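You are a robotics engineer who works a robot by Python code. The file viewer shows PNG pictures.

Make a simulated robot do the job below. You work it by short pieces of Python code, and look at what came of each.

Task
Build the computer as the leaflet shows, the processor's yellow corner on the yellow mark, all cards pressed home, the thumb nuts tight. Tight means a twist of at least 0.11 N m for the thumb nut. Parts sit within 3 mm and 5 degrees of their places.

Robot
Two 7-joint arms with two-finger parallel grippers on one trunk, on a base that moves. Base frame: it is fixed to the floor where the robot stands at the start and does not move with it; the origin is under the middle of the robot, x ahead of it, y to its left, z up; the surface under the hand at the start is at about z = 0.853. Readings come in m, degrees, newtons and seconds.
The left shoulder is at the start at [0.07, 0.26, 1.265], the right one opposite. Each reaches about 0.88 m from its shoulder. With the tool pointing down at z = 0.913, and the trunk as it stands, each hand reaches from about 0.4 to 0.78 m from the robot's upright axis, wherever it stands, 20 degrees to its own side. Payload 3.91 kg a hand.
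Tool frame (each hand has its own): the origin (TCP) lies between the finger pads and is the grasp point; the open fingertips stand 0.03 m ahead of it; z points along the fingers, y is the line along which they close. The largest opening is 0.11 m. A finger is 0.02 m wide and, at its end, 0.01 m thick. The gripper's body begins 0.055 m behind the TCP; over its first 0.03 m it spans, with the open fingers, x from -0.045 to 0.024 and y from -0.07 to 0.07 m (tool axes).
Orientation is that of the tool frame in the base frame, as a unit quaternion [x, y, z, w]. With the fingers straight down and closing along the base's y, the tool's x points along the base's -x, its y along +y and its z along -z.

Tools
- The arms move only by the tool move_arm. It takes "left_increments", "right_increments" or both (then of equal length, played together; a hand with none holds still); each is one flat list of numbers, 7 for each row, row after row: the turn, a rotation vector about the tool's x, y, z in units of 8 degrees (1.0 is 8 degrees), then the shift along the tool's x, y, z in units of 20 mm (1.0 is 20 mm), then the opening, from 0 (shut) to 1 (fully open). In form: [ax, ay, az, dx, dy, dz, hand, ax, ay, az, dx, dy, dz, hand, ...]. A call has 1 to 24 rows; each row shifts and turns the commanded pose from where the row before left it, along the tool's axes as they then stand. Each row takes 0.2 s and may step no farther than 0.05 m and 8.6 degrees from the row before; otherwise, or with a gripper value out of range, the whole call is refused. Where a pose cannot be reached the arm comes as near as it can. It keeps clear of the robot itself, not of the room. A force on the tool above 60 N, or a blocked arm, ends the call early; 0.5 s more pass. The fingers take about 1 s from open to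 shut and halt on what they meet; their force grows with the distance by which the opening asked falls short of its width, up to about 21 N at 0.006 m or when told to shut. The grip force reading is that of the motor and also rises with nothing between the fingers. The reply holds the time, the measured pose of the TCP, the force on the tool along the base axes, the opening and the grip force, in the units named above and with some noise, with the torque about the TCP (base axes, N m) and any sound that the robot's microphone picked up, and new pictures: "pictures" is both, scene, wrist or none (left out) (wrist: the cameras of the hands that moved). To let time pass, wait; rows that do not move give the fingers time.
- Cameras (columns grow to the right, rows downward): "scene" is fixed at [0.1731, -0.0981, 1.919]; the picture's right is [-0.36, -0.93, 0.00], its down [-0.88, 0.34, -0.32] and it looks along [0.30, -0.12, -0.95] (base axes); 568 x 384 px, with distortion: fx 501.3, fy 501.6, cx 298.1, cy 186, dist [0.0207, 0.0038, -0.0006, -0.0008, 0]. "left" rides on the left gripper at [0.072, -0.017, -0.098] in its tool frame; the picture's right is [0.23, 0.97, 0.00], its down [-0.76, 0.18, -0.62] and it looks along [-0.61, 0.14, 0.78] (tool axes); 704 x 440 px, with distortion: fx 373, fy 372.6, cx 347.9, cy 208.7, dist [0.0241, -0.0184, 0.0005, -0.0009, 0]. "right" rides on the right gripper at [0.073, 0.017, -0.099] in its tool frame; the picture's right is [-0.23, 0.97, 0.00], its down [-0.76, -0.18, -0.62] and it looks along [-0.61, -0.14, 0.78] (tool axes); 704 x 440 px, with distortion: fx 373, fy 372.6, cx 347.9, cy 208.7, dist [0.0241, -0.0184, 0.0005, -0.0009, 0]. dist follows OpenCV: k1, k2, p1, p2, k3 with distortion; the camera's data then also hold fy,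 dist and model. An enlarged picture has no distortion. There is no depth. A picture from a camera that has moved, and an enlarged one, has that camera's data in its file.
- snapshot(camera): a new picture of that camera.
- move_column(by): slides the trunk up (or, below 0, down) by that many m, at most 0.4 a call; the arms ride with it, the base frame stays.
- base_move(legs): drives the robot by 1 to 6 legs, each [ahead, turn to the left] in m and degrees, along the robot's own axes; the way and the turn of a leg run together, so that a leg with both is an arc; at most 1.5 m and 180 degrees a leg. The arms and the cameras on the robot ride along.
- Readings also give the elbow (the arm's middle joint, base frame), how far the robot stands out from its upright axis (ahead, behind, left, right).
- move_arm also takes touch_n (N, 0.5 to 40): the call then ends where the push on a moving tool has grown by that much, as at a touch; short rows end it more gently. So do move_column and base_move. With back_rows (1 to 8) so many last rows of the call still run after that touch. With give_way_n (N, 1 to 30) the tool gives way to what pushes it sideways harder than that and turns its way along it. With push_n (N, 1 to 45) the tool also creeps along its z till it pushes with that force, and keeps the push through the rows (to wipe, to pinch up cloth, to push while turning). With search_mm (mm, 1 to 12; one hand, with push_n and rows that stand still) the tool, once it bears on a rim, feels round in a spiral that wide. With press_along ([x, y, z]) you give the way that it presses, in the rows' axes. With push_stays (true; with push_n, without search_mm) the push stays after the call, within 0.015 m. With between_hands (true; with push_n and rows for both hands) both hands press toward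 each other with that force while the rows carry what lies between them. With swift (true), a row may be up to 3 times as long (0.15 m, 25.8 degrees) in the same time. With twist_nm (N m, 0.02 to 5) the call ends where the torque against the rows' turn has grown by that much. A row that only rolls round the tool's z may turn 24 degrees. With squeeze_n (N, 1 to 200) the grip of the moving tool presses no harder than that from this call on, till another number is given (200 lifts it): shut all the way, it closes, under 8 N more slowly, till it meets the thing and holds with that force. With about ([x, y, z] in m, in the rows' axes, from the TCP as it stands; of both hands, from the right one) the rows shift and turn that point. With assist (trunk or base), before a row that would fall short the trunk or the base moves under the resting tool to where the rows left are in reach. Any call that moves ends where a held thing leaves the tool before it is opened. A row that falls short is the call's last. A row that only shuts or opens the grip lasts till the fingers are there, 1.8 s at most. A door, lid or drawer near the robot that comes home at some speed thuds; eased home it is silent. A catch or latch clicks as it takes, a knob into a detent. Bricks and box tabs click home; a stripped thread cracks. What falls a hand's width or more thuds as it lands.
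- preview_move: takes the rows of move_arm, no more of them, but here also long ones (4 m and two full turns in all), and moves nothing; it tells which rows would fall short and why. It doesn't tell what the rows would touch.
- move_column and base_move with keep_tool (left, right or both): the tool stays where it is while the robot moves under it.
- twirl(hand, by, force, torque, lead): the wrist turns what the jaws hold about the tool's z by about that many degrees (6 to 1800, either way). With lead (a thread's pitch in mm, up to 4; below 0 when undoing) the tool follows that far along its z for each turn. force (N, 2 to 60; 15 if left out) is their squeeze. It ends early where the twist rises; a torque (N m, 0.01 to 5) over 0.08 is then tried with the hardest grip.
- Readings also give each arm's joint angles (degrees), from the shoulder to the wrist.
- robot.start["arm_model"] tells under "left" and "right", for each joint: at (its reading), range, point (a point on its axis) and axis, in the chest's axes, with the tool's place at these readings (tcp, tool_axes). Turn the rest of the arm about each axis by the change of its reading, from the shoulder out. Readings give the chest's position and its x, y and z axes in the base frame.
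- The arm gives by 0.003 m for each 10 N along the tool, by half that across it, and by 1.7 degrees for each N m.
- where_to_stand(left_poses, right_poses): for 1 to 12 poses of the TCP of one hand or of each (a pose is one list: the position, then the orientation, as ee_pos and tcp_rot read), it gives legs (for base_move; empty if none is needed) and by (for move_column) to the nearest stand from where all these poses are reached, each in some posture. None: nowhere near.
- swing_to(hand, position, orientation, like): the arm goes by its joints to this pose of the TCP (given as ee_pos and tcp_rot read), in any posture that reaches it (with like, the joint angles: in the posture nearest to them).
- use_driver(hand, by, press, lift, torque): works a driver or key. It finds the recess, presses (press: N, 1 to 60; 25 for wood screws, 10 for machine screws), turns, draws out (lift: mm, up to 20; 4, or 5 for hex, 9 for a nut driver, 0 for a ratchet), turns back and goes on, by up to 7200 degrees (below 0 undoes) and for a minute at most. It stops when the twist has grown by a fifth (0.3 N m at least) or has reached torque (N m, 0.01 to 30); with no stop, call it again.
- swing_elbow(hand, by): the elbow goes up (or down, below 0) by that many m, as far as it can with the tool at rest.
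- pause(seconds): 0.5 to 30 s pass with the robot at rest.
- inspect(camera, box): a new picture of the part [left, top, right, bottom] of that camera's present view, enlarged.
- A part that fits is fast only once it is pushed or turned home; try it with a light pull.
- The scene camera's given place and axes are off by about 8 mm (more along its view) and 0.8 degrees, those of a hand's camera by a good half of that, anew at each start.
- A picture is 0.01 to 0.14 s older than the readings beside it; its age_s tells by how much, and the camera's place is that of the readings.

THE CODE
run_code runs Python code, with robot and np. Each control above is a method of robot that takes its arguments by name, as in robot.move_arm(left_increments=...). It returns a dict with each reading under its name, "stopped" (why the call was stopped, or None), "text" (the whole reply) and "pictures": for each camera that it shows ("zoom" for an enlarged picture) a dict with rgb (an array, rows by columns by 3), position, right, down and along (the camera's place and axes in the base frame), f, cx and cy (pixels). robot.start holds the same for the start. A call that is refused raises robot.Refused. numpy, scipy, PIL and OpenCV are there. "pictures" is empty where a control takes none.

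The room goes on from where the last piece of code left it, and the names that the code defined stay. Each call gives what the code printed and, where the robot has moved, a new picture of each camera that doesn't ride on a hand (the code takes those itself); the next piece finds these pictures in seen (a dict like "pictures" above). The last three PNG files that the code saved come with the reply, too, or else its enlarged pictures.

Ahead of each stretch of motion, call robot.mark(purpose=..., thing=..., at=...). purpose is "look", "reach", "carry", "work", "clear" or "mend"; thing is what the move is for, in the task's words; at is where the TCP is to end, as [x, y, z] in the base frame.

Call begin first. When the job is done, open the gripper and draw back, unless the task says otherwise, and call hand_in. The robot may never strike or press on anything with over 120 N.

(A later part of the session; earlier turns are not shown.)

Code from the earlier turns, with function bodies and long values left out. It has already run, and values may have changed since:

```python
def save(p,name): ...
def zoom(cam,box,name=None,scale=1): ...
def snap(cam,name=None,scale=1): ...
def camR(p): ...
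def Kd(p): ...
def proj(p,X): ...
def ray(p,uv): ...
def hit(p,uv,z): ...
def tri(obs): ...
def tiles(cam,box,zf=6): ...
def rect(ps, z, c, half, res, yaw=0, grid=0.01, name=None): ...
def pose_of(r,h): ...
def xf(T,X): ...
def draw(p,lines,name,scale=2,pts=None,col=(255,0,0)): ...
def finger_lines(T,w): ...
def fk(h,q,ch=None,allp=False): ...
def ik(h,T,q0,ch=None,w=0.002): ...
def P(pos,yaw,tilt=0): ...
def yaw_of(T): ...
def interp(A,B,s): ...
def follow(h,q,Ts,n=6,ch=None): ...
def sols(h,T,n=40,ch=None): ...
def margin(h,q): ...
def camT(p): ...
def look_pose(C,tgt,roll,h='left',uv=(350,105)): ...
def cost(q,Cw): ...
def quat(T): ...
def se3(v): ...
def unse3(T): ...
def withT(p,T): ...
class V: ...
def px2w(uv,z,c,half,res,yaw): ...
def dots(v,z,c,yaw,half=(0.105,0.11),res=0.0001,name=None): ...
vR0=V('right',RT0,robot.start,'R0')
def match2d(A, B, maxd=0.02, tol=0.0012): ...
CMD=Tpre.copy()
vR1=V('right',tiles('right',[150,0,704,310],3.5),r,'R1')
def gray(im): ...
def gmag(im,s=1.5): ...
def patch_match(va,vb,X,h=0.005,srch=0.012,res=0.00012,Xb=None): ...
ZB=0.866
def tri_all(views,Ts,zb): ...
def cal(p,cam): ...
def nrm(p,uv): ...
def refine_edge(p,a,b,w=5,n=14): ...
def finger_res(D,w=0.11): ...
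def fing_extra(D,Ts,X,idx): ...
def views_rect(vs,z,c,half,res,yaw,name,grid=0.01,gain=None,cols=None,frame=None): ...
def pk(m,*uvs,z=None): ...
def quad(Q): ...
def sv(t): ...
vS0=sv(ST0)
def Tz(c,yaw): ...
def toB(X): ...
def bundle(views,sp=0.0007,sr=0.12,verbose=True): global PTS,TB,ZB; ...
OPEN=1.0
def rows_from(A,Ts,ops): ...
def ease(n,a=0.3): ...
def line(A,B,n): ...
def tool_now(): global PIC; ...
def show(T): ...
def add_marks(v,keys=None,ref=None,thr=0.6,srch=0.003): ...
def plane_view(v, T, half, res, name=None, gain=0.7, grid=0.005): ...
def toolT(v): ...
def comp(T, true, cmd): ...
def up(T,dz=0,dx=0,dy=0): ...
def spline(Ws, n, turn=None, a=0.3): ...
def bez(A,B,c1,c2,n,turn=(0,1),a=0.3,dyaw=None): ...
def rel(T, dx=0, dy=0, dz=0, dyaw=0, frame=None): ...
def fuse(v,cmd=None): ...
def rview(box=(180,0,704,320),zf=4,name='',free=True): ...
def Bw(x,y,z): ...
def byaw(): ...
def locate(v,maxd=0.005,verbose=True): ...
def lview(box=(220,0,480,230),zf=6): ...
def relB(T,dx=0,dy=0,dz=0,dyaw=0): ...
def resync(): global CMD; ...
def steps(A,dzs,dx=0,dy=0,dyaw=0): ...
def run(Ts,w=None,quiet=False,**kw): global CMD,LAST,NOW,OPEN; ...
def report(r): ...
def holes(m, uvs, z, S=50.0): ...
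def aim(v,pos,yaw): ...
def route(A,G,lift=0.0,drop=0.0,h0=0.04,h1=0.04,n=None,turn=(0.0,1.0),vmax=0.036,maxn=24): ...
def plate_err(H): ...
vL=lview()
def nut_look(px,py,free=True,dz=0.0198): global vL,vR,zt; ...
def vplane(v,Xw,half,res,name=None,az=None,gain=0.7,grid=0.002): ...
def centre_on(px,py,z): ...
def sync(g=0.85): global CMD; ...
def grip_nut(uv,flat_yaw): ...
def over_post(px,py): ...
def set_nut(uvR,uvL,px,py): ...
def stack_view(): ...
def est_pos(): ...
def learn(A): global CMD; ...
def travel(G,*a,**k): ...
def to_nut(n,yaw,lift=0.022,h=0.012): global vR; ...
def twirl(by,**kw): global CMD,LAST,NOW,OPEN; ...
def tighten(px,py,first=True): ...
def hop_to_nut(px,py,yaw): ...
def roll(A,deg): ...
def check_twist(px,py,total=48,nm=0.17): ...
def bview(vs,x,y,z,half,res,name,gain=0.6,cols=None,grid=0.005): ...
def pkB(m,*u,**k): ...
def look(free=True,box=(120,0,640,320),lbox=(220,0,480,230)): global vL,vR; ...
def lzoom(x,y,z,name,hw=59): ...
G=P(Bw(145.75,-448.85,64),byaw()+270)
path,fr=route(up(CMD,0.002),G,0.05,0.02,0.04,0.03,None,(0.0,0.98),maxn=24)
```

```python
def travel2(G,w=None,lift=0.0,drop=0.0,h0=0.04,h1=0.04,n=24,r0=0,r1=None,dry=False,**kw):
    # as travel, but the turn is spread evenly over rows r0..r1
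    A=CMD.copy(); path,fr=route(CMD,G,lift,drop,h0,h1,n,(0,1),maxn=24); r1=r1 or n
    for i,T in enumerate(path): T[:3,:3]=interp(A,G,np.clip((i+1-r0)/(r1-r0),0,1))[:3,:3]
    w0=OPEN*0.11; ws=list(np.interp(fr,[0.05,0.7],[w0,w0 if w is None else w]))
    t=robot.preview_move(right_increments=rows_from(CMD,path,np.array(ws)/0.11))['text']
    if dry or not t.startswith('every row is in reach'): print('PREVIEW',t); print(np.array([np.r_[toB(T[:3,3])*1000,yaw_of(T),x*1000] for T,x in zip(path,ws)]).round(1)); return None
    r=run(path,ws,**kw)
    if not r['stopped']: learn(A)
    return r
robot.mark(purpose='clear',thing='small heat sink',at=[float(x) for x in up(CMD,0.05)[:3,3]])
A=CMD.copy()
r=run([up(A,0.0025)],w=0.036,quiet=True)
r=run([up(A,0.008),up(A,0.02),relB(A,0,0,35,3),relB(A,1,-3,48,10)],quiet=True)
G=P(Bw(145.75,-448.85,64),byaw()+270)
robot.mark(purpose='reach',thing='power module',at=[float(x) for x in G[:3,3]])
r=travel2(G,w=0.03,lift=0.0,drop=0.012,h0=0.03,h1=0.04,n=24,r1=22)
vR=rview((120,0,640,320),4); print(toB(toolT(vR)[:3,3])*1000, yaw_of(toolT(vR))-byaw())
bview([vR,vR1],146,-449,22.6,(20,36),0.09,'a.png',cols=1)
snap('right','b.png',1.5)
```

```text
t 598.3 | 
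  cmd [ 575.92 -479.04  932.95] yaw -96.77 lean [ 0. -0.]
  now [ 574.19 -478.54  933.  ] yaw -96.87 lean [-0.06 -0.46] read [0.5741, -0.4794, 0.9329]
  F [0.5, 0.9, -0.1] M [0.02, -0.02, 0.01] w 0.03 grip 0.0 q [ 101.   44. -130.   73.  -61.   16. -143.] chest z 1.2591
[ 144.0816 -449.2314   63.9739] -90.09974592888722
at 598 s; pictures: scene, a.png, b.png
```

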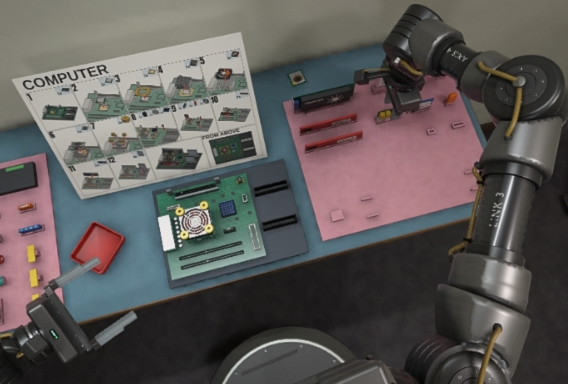

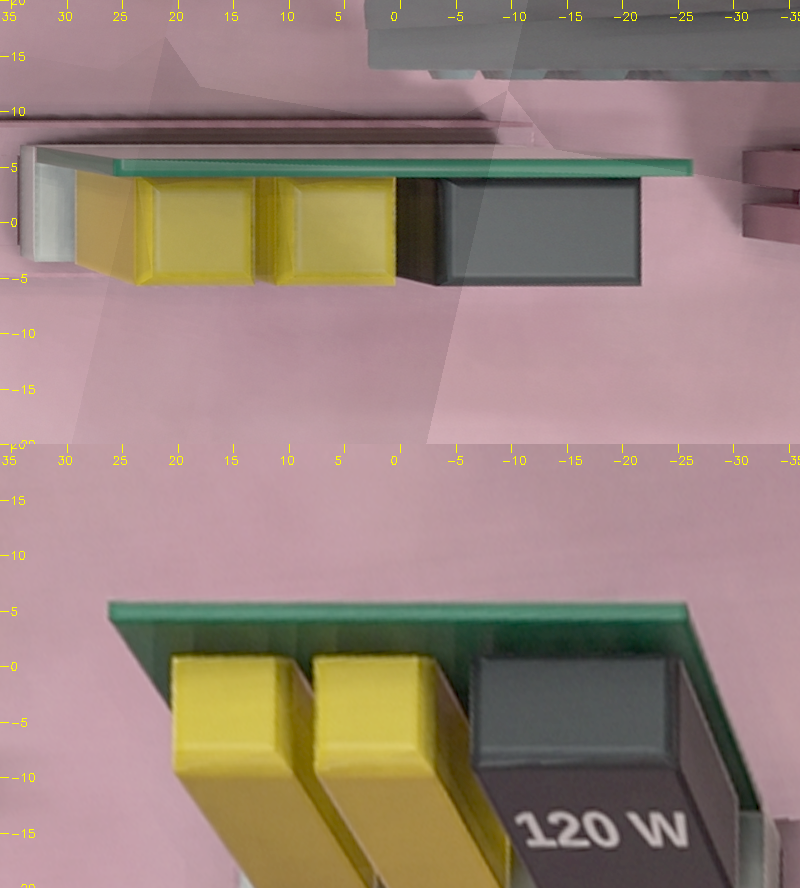

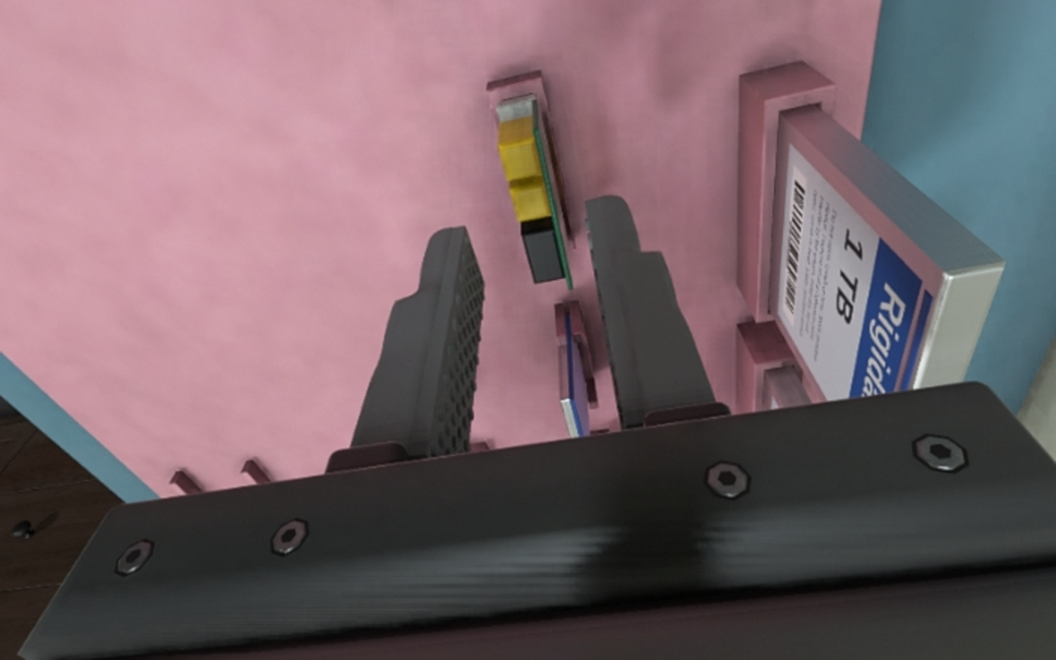

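```python
G=aim(vR,Bw(145.8,-449.25,33.5),byaw()+270)
M=G.copy(); M[2,3]=CMD[2,3]-0.008
r=run([interp(CMD,M,0.6),M,interp(M,G,0.45),interp(M,G,0.8),G],w=[0.028,0.026,0.024,0.022,0.02])
vR=rview((120,0,640,320),4); print(toB(toolT(vR)[:3,3])*1000, yaw_of(toolT(vR))-byaw())
bview([vR],146,-449,22.6,(20,36),0.07,'a.png',cols=1)
zoom('scene',(200,125,265,170),'c.png',2)
```

```text
t 599.5 | 
  cmd [ 576.09 -479.42  902.45] yaw -96.86 lean [0.01 0.46]
  now [ 576.48 -477.9   903.23] yaw -96.96 lean [0.06 0.12] read [0.5745, -0.4793, 0.9043]
  F [0.2, 0.3, 0.6] M [-0.02, 0.03, 0.01] w 0.0198 grip 0.1 q [  97.   43. -130.   70.  -58.   16. -143.] chest z 1.2591
[ 145.1938 -449.0518   34.5251] -90.19241647793933
at 600 s; pictures: scene, a.png, c.png
```

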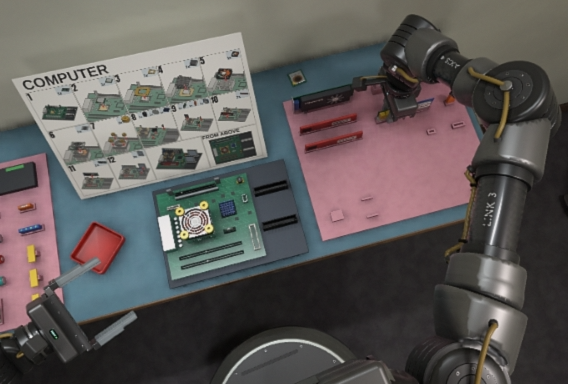

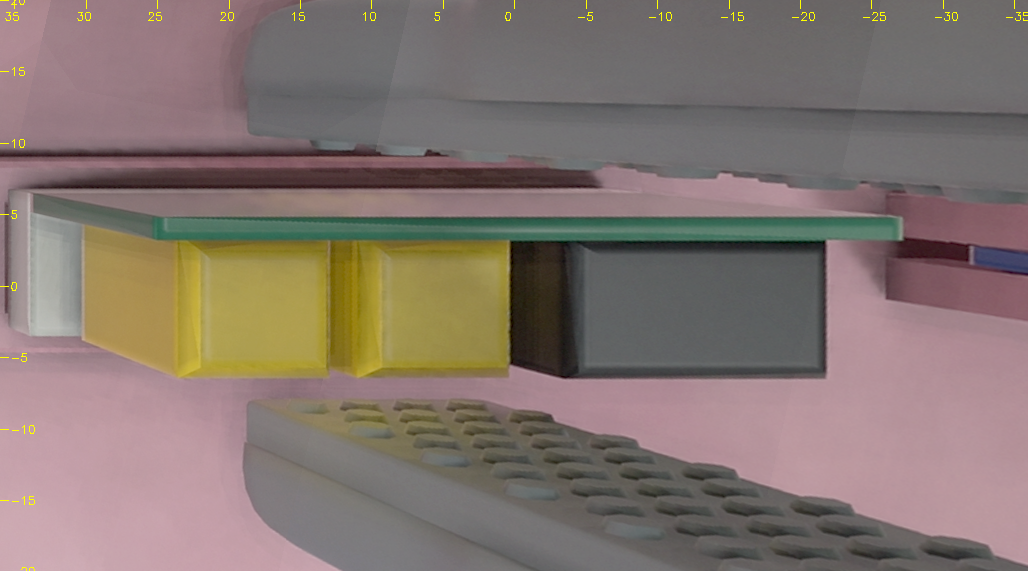

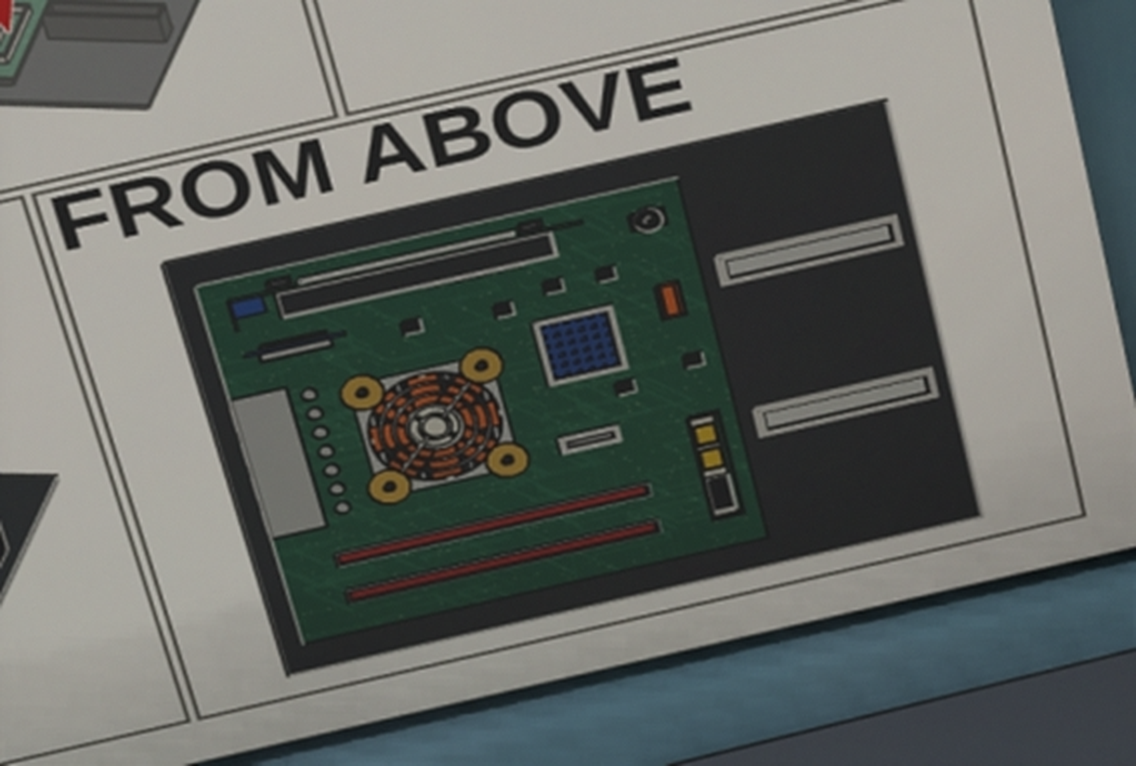

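```python
r=run([relB(CMD,-0.2,0,0)],w=0.0,quiet=True); r=run([CMD.copy()],w=0.0)
ok=0.009<r['right_gripper_width']<0.0135
if ok:
    G=P(Bw(-52.9,-86.1,65),byaw()+180)
    robot.mark(purpose='carry',thing='power module',at=[float(x) for x in G[:3,3]])
    r=run(steps(CMD,[-2,-3,-5,-7]),touch_n=12)
    if not r['stopped']:
        r=travel(G,lift=0.025,drop=0.02,h0=0.04,h1=0.04)
        print(look()); bview([vR,vL],-52,-86,8,(50,25),0.1,'a.png'); snap('right','b.png',1.5)
```

```text
t 600.6 | 
  cmd [ 575.89 -479.4   902.45] yaw -96.86 lean [0.01 0.46]
  now [ 574.83 -479.29  903.15] yaw -96.88 lean [0.03 0.03] read [0.5743, -0.4783, 0.9021]
  F [-0.1, 0.4, -0.7] M [0.04, 0.01, 0.06] w 0.011 grip 20.9 q [  97.   44. -130.   71.  -58.   16. -143.] chest z 1.2591
t 601.9 | 
  cmd [ 575.89 -479.4   919.45] yaw -96.86 lean [0.01 0.46]
  now [ 576.11 -478.51  920.87] yaw -96.96 lean [ 0.07 -0.  ] read [0.5752, -0.4804, 0.9214]
  F [-0.1, -0.2, 0.3] M [0.0, 0.01, -0.01] w 0.011 grip 21.2 q [  99.   44. -130.   72.  -60.   16. -143.] chest z 1.2591
t 605.8 | 
  cmd [421.39 -95.41 933.95] yaw 173.23 lean [-0. -0.]
  now [420.66 -95.55 934.04] yaw 173.52 lean [-0.07 -0.33] read [0.4207, -0.0956, 0.9353]
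  F [1.2, -1.2, -0.1] M [0.01, -0.02, -0.01] w 0.011 grip 21.1 q [  96.   12. -113.  116.  -68.   -4.   18.] chest z 1.2655
R88 dots 91 of 100 rms 0.045 shift [-0.37  0.21 -0.58] rot [-0.02   0.033  0.067]
L88 dots 156 of 173 rms 0.05 shift [-1.31 -0.43  0.18] rot [ 0.067 -0.057  0.067]
tool in board [-53.91 -86.28  65.35] yaw to board 180.36 lean [-0.06 -0.36]
[-53.91   -86.2775  65.3501]
at 606 s; pictures: scene, a.png, b.png
```

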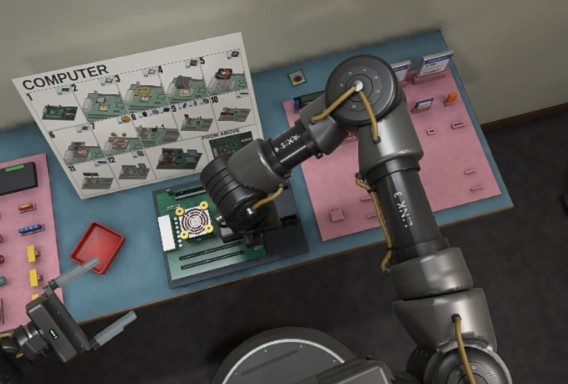

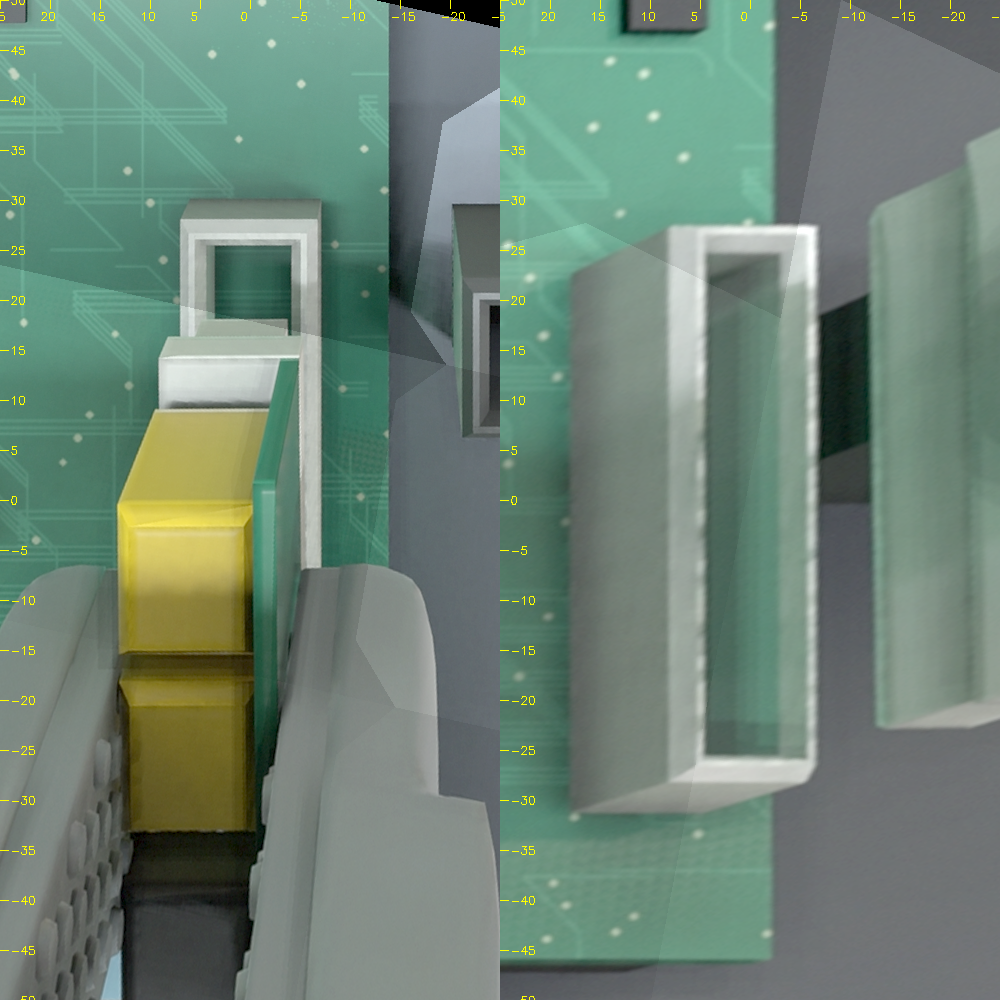

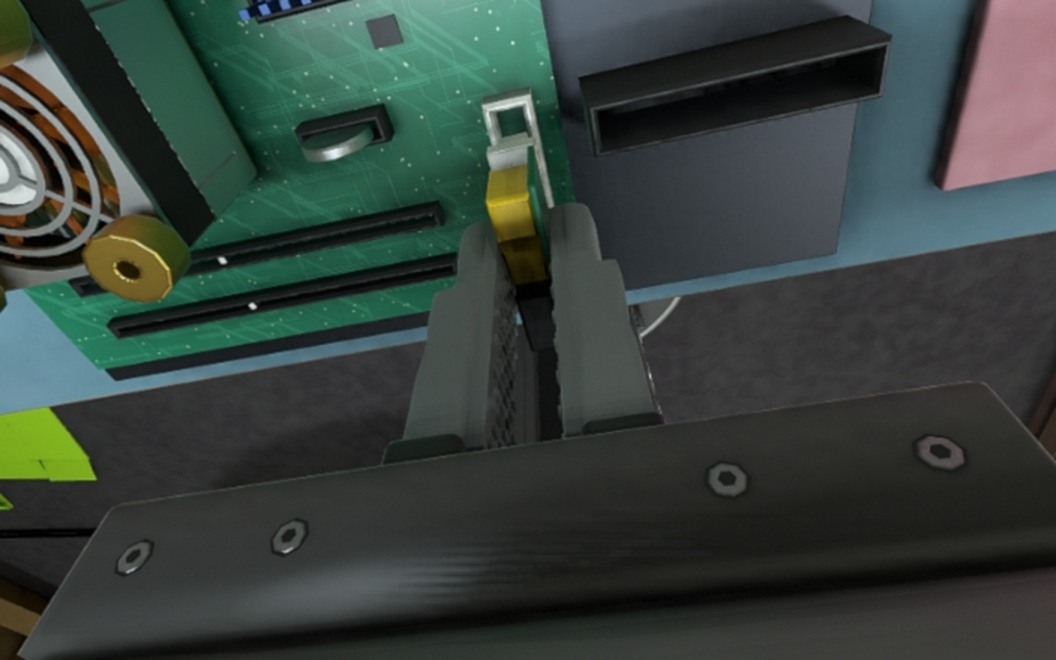

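```python
bview([vR,vL],-52,-86,17,(36,22),0.07,'a.png')
vplane(vL,Bw(-52,-82,22),(0.026,0.036),0.00007,'b.png',az=byaw()+90,grid=0.005)
```

```text
at 606 s; pictures: a.png, b.png
```

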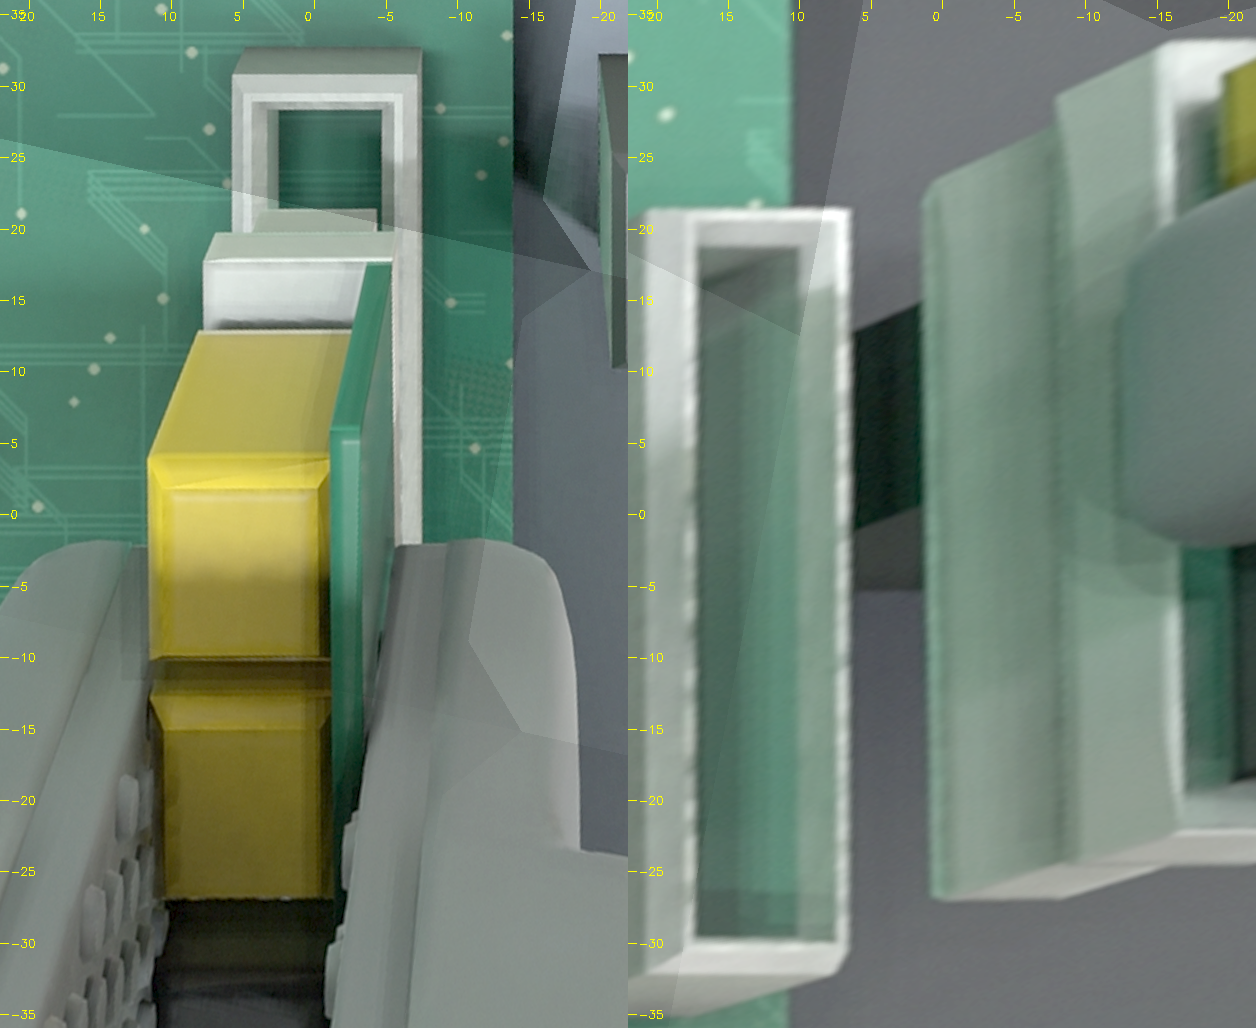

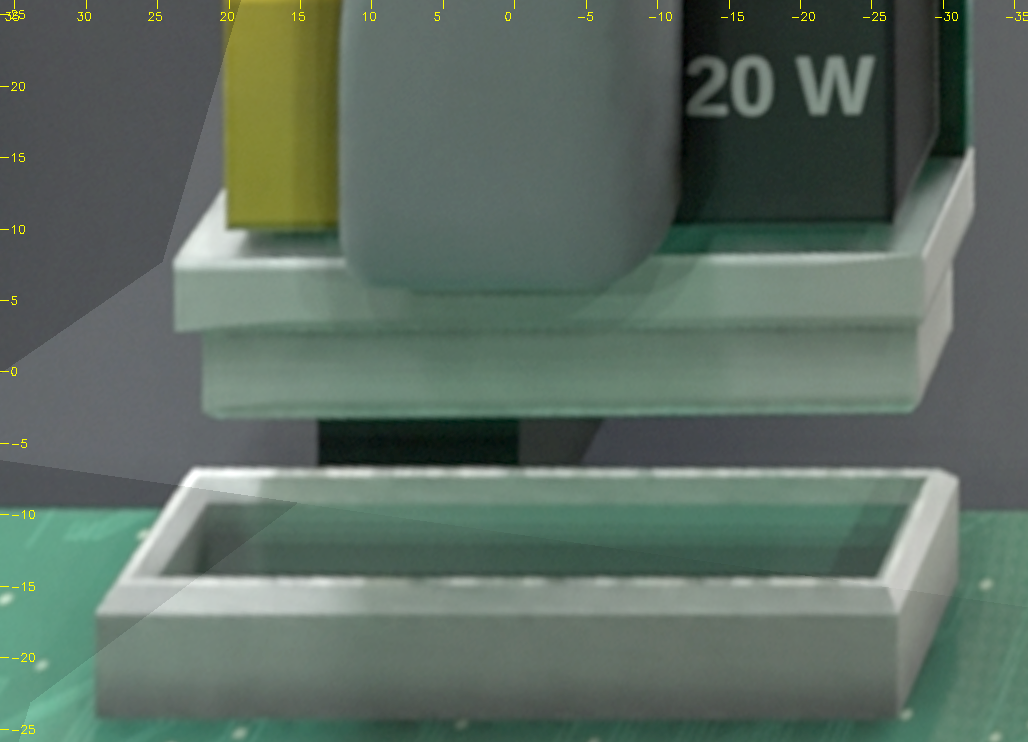

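```python
a=pkB('a',(204,262),(1158,53)); b=pkB('a',(215,234),(1057,93)); c=pkB('a',(266,209),(925,190)); print(a,b,c)
print('plug far -y',pkB('a',(377,209),z=ZB+c[2]/1000),'plug near +y',pkB('a',(932,897),z=ZB+c[2]/1000))
print('body top far -y',pkB('a',(391,262),z=ZB+a[2]/1000),'body top near +y',pkB('a',(1168,828),z=ZB+a[2]/1000))
```

```text
[-29.2391 -80.3236  30.3175] [-28.9358 -80.3296  26.0252] [-30.1772 -82.7964  18.3244]
plug far -y [-30.149  -90.4812  18.3244] plug near +y [-79.4055 -83.3109  18.3244]
body top far -y [-29.17   -92.1989  30.3175] body top near +y [-80.4265 -81.0518  30.3175]
at 606 s; pictures: none, as the robot has not moved
```

```python
r=run([relB(CMD,1.6,0.4,-3,-0.3),relB(CMD,2.8,0.65,-6,-0.55),relB(CMD,2.8,0.65,-8,-0.55)])
print(look()); bview([vR,vL],-52,-86,22.3,(36,14),0.07,'a.png')
vplane(vL,Bw(-52,-82,14),(0.018,0.036),0.00007,'b.png',az=byaw()+90,grid=0.005)
```

```text
t 606.6 | 
  cmd [423.9  -95.18 926.5 ] yaw 172.72 lean [-0.07  0.02]
  now [422.08 -95.23 925.47] yaw 172.86 lean [-0.12 -0.38] read [0.4225, -0.0949, 0.9259]
  F [0.0, -0.1, 0.2] M [0.0, 0.06, -0.02] w 0.011 grip 20.6 q [  95.   12. -113.  114.  -68.   -5.   18.] chest z 1.2652
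R89 dots 87 of 96 rms 0.047 shift [ 0.67  0.04 -1.15] rot [ 0.048  0.064 -0.015]
L89 dots 158 of 175 rms 0.049 shift [-1.35 -0.45  0.1 ] rot [ 0.068 -0.052  0.064]
tool in board [-50.83 -85.34  56.08] yaw to board 179.61 lean [-0.14 -0.35]
[-50.8263 -85.3447  56.077 ]
at 607 s; pictures: scene, a.png, b.png
```

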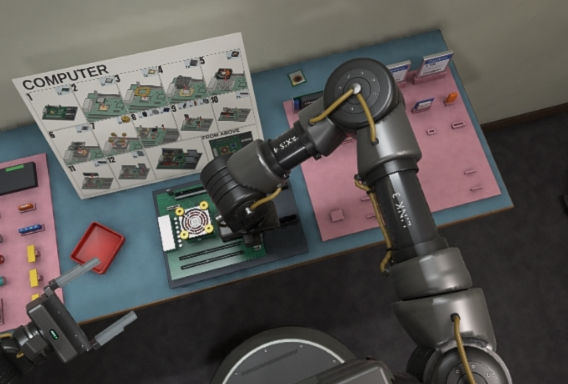

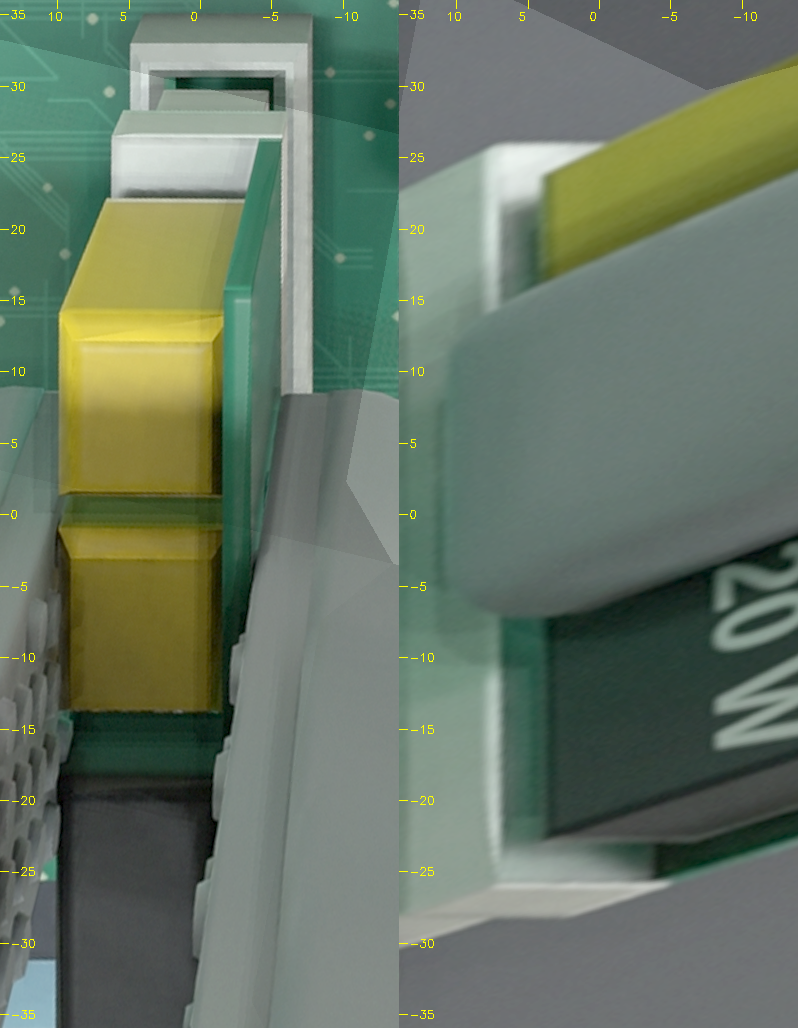

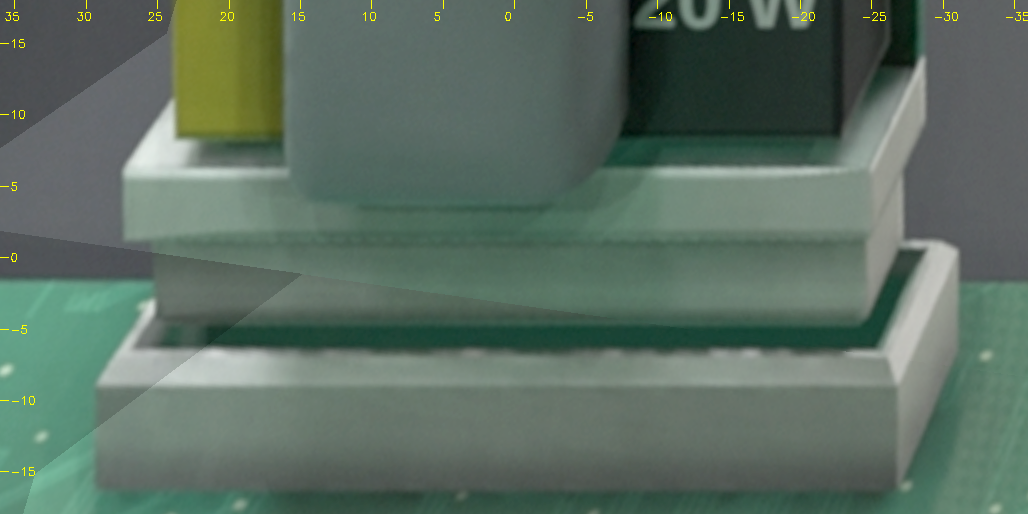

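```python
print(pkB('a',(112,137),(486,148)))
robot.mark(purpose='work',thing='power module',at=[float(x) for x in relB(CMD,-0.3,-0.2,-9)[:3,3]])
r=run(steps(CMD,[1.2,1.5,1.5,1.5,1.5,1.2,1,1,1,1,1,1,1],dx=-0.3,dy=-0.2,dyaw=0.1),touch_n=16)
print(look(free=False)); vplane(vL,Bw(-52,-80,14),(0.018,0.036),0.00007,'b.png',az=byaw()+90,grid=0.005)
```

```text
[-25.8068 -79.6145  21.3705]
t 608.7 | stopped in row 8 (right hand): the force on the tool changed by as much as was asked; the commanded pose now lies on the row's line, as far along as the tool got
  cmd [423.57 -95.35 921.77] yaw 172.82 lean [-0.07  0.02]
  now [424.03 -94.18 923.11] yaw 172.81 lean [-0.27 -0.28] read [0.4235, -0.0951, 0.9214]
  F [-1.6, 0.5, -2.8] M [-0.02, 0.11, 0.02] w 0.011 grip 21.2 q [  94.   12. -113.  114.  -68.   -5.   17.] chest z 1.265
R90 dots 86 of 97 rms 0.052 shift [ 0.49  0.18 -0.5 ] rot [-0.037  0.14   0.105]
L90 dots 157 of 173 rms 0.048 shift [-1.28 -0.4   0.08] rot [ 0.068 -0.043  0.065]
tool in board [-50.55 -85.34  52.46] yaw to board 179.68 lean [-0.37 -0.37]
[-50.5483 -85.3441  52.4573]
at 609 s; pictures: scene, b.png
```

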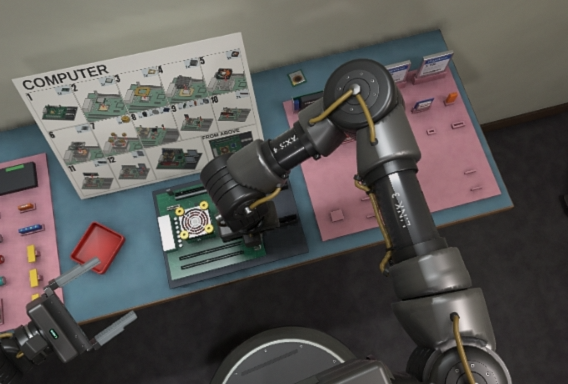

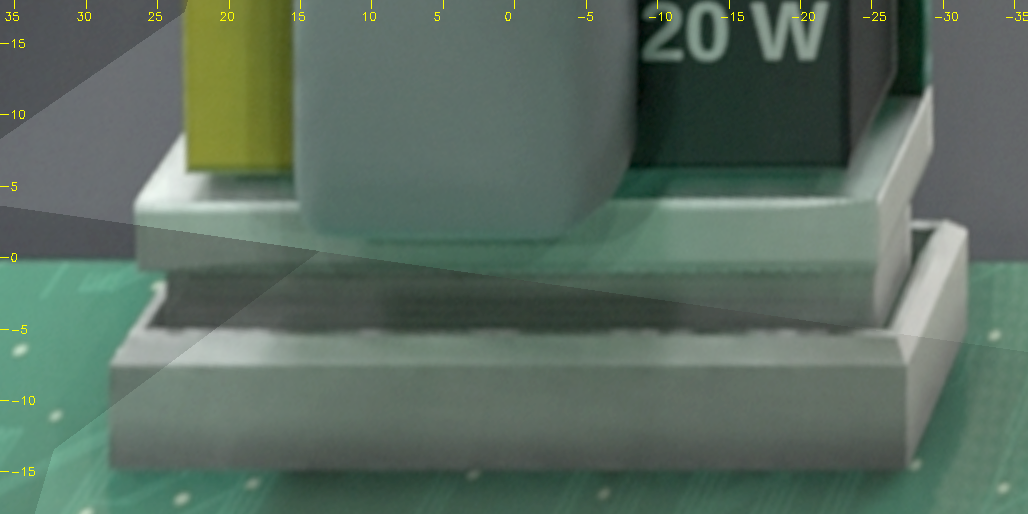

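```python
r=run(steps(CMD,[2,2,1.5,1.5,1.2,1,1,1,1,1,1,1],dx=0.2,dy=0.0),touch_n=32)
print(look(free=False)); vplane(vL,Bw(-52,-80,14),(0.018,0.036),0.00007,'b.png',az=byaw()+90,grid=0.005)
```

```text
t 611.3 | heard: snap
  cmd [423.77 -95.37 906.57] yaw 172.82 lean [-0.07  0.02]
  now [423.24 -94.14 916.57] yaw 172.78 lean [ 0.13 -0.39] read [0.4225, -0.0946, 0.9164]
  F [-0.7, -3.5, 23.4] M [-0.08, 0.15, 0.04] w 0.011 grip 20.9 q [  93.   11. -114.  113.  -68.   -6.   17.] chest z 1.265
R91 dots 83 of 94 rms 0.036 shift [ 1.   -0.22  0.12] rot [-0.024  0.086  0.091]
L91 dots 154 of 168 rms 0.047 shift [-0.83  1.18  0.68] rot [ 0.104 -0.113  0.095]
tool in board [-50.9  -85.34  47.7 ] yaw to board 179.63 lean [ 0.09 -0.41]
[-50.9018 -85.3427  47.7028]
at 611 s; pictures: scene, b.png
```

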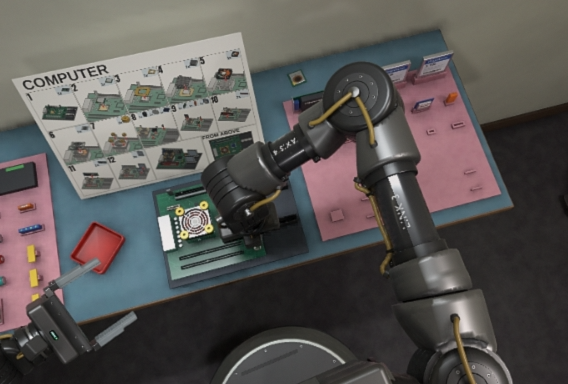

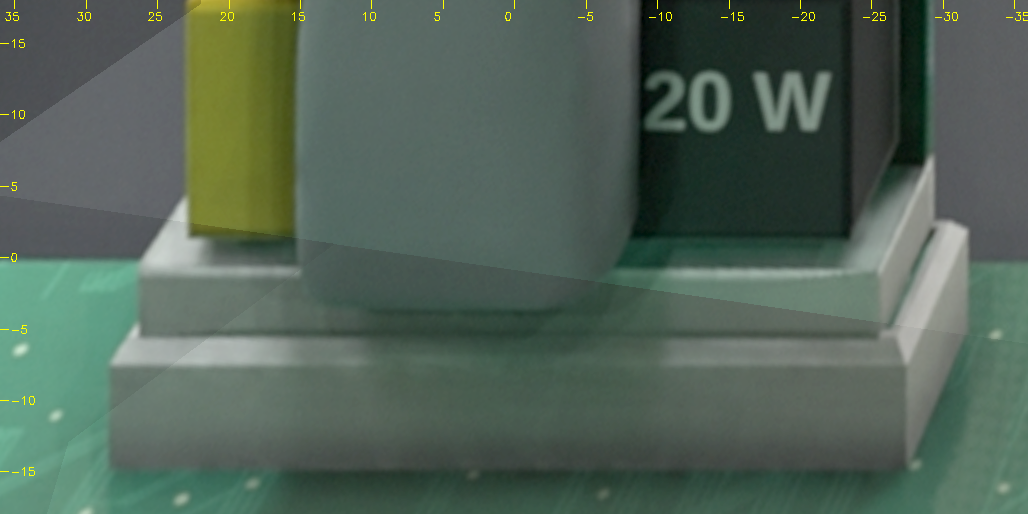

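```python
def letgo(w,thing,rise=0.04,relief=None):
    global CMD
    dz=max(0.0,LAST['right_wrist_force'][2]*0.00038) if relief is None else relief
    robot.mark(purpose='clear',thing=thing,at=[float(x) for x in up(CMD,dz+rise)[:3,3]])
    if dz>0.0015:
        r=run([up(CMD,dz*0.55),up(CMD,dz)],quiet=True)
    return run([CMD.copy()],w=w)
r=letgo(0.024,'power module')
G=P(Bw(145.4,-598.75,71),byaw()+270)
robot.mark(purpose='reach',thing='orange stick',at=[float(x) for x in G[:3,3]])
r=travel(G,w=0.028,lift=0.035,drop=0.02,h0=0.03,h1=0.05)
if r:
    vR=rview((120,0,640,320),4); print(toB(toolT(vR)[:3,3])*1000, yaw_of(toolT(vR))-byaw())
    bview([vR,vR1],145.4,-598.75,29,(16,30),0.08,'a.png',cols=1)
    snap('right','b.png',1.5)
```

```text
t 612.7 | 
  cmd [423.77 -95.37 915.47] yaw 172.82 lean [-0.07  0.02]
  now [423.5 -94.1 916.7] yaw 172.78 lean [ 0.05 -0.31] read [0.4228, -0.0945, 0.9165]
  F [-0.3, 0.5, -0.1] M [0.0, -0.02, 0.0] w 0.0242 grip 0.0 q [  93.   12. -114.  114.  -68.   -6.   17.] chest z 1.2642
t 617.6 | 
  cmd [ 557.91 -627.85  939.95] yaw -96.77 lean [-0. -0.]
  now [ 557.3  -625.37  942.42] yaw -97.12 lean [-0.28 -0.31] read [0.5574, -0.6278, 0.9433]
  F [-0.1, -0.9, 0.4] M [-0.02, -0.01, -0.02] w 0.0281 grip 0.1 q [  98.   47. -137.   47.  -61.   31. -167.] chest z 1.2654
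[ 144.8397 -598.3074   73.997 ] -90.35022622526563
at 618 s; pictures: scene, a.png, b.png
```

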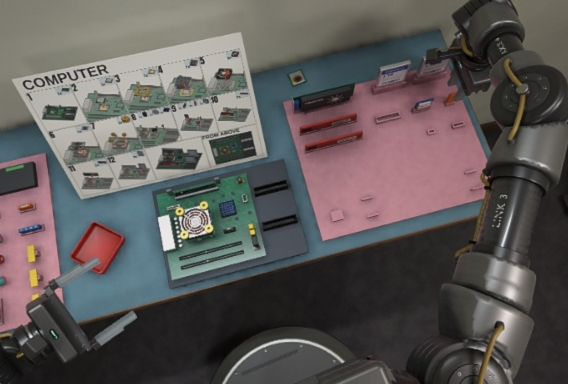

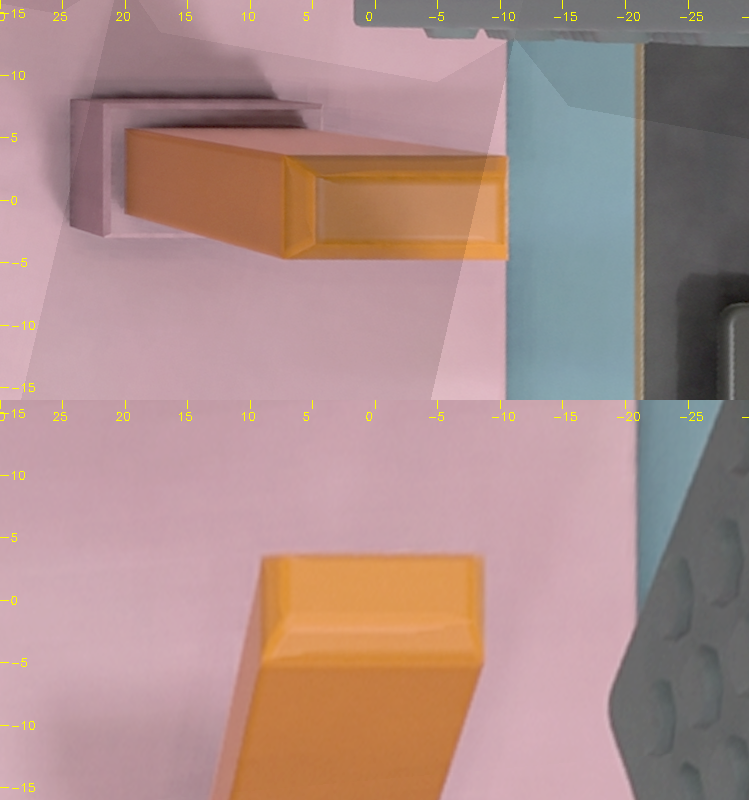

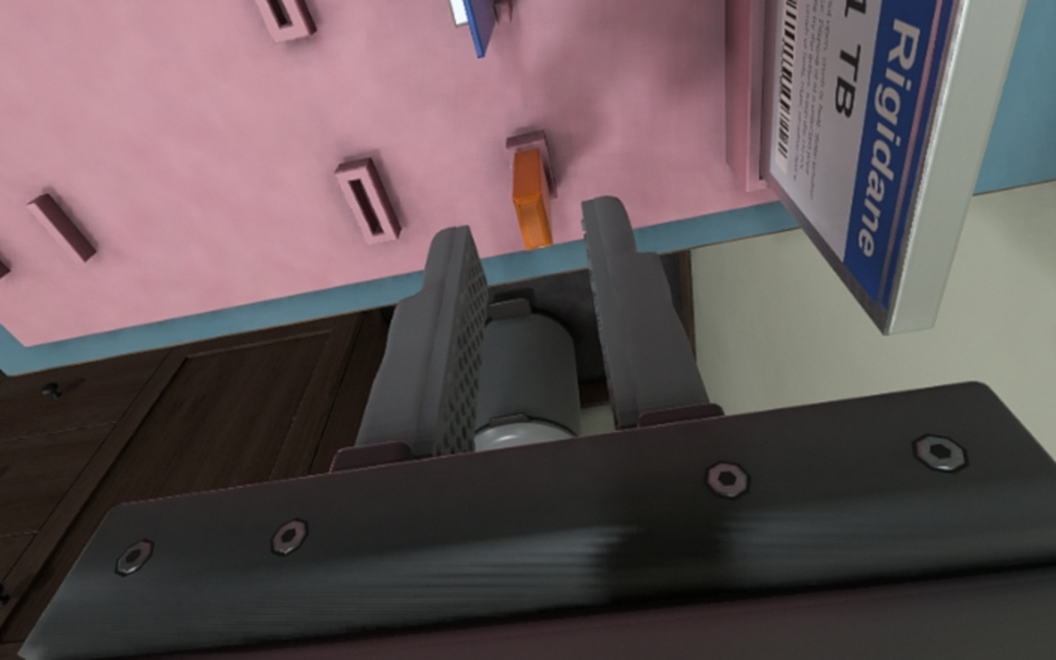

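```python
G=aim(vR,Bw(144.85,-600.2,41),byaw()+270)
M=G.copy(); M[2,3]=CMD[2,3]-0.010
r=run([interp(CMD,M,0.55),M,interp(M,G,0.45),interp(M,G,0.8),G],w=[0.026,0.024,0.021,0.019,0.017])
vR=rview((120,0,640,320),4); tb=toB(toolT(vR)[:3,3])*1000; print(tb, yaw_of(toolT(vR))-byaw())
bview([vR],tb[0],tb[1],29,(16,30),0.06,'a.png',cols=1)
```

```text
t 618.9 | 
  cmd [ 557.25 -629.28  909.65] yaw -96.45 lean [0.24 0.03]
  now [ 558.29 -628.92  909.67] yaw -96.47 lean [ 0.29 -0.  ] read [0.5579, -0.6298, 0.9097]
  F [-0.8, -0.7, -0.1] M [0.03, 0.01, -0.01] w 0.0173 grip 0.2 q [  93.   46. -137.   44.  -56.   32. -167.] chest z 1.2654
[ 145.3853 -600.4062   40.73  ] -89.70487318042751
at 619 s; pictures: scene, a.png
```

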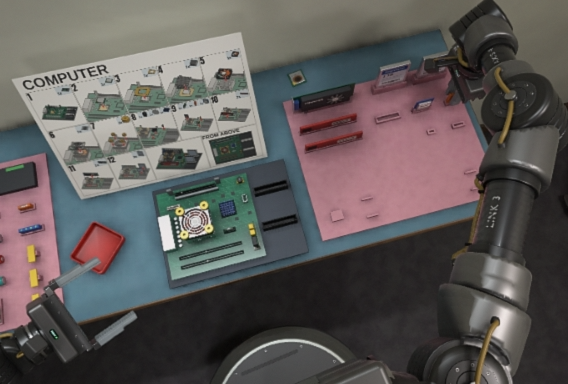

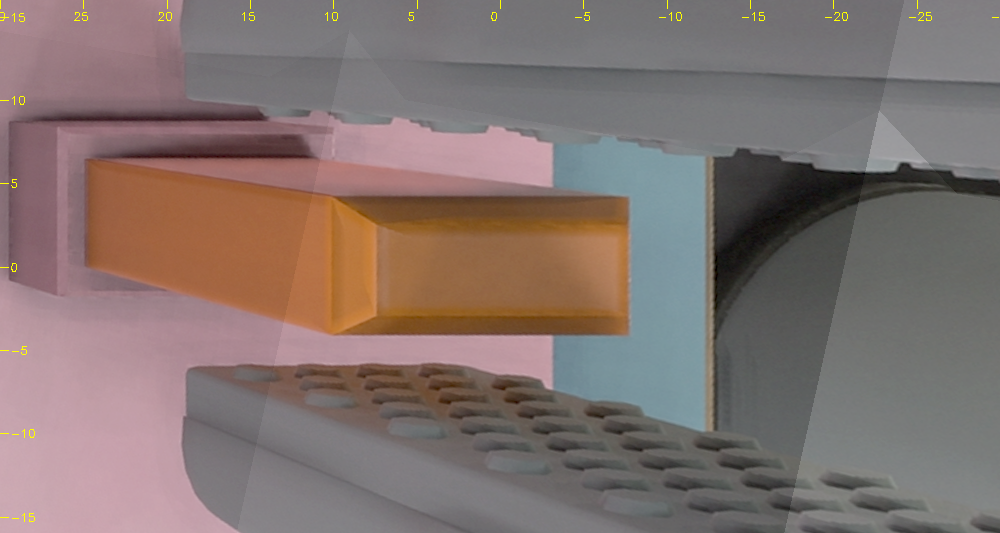

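```python
r=run([CMD.copy()],w=0.0,quiet=True); r=run([CMD.copy()],w=0.0)
ok=0.005<r['right_gripper_width']<0.0095
if ok:
    G=P(Bw(35.3,-85,73),byaw()+180)
    robot.mark(purpose='carry',thing='orange stick',at=[float(x) for x in G[:3,3]])
    r=run(steps(CMD,[-2,-3,-5,-7]),touch_n=12)
    if not r['stopped']:
        r=travel(G,lift=0.045,drop=0.02,h0=0.03,h1=0.04)
        if r:
            print(look()); bview([vR,vL],36,-85,19,(22,22),0.07,'a.png'); vplane(vL,Bw(36,-82.7,24),(0.03,0.03),0.00008,'b.png',az=byaw()+90,grid=0.005)
```

```text
t 620.2 | 
  cmd [ 557.25 -629.28  909.65] yaw -96.45 lean [0.24 0.03]
  now [ 558.5  -628.99  909.65] yaw -96.47 lean [0.3  0.02] read [0.5581, -0.6298, 0.9097]
  F [-0.2, 0.1, -0.6] M [-0.01, 0.01, -0.01] w 0.0075 grip 21.2 q [  93.   46. -137.   44.  -56.   32. -167.] chest z 1.2654
t 621.5 | 
  cmd [ 557.25 -629.28  926.65] yaw -96.45 lean [0.24 0.03]
  now [ 556.79 -628.85  926.35] yaw -96.45 lean [ 0.4  -0.02] read [0.5563, -0.6286, 0.9269]
  F [0.0, -0.8, -0.3] M [-0.02, 0.0, -0.01] w 0.0075 grip 20.9 q [  96.   47. -137.   46.  -58.   31. -167.] chest z 1.2654
t 626.2 | 
  cmd [ 509.1  -104.71  941.95] yaw 173.23 lean [ 0. -0.]
  now [ 509.76 -105.61  943.2 ] yaw 173.42 lean [-0.33  0.19] read [0.5088, -0.1049, 0.9427]
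  F [0.2, -0.3, 0.3] M [-0.03, -0.02, -0.01] w 0.0075 grip 21.5 q [  96.   13. -112.   97.  -68.    4.    0.] chest z 1.2646
R99 dots 103 of 117 rms 0.041 shift [0.56 0.7  0.15] rot [-0.073 -0.024  0.061]
L99 dots 157 of 174 rms 0.046 shift [-1.59  0.08 -0.29] rot [ 0.072 -0.06   0.067]
tool in board [ 35.76 -84.73  73.78] yaw to board 180.24 lean [-0.32  0.08]
[ 35.757  -84.7271  73.7796]
at 626 s; pictures: scene, a.png, b.png
```

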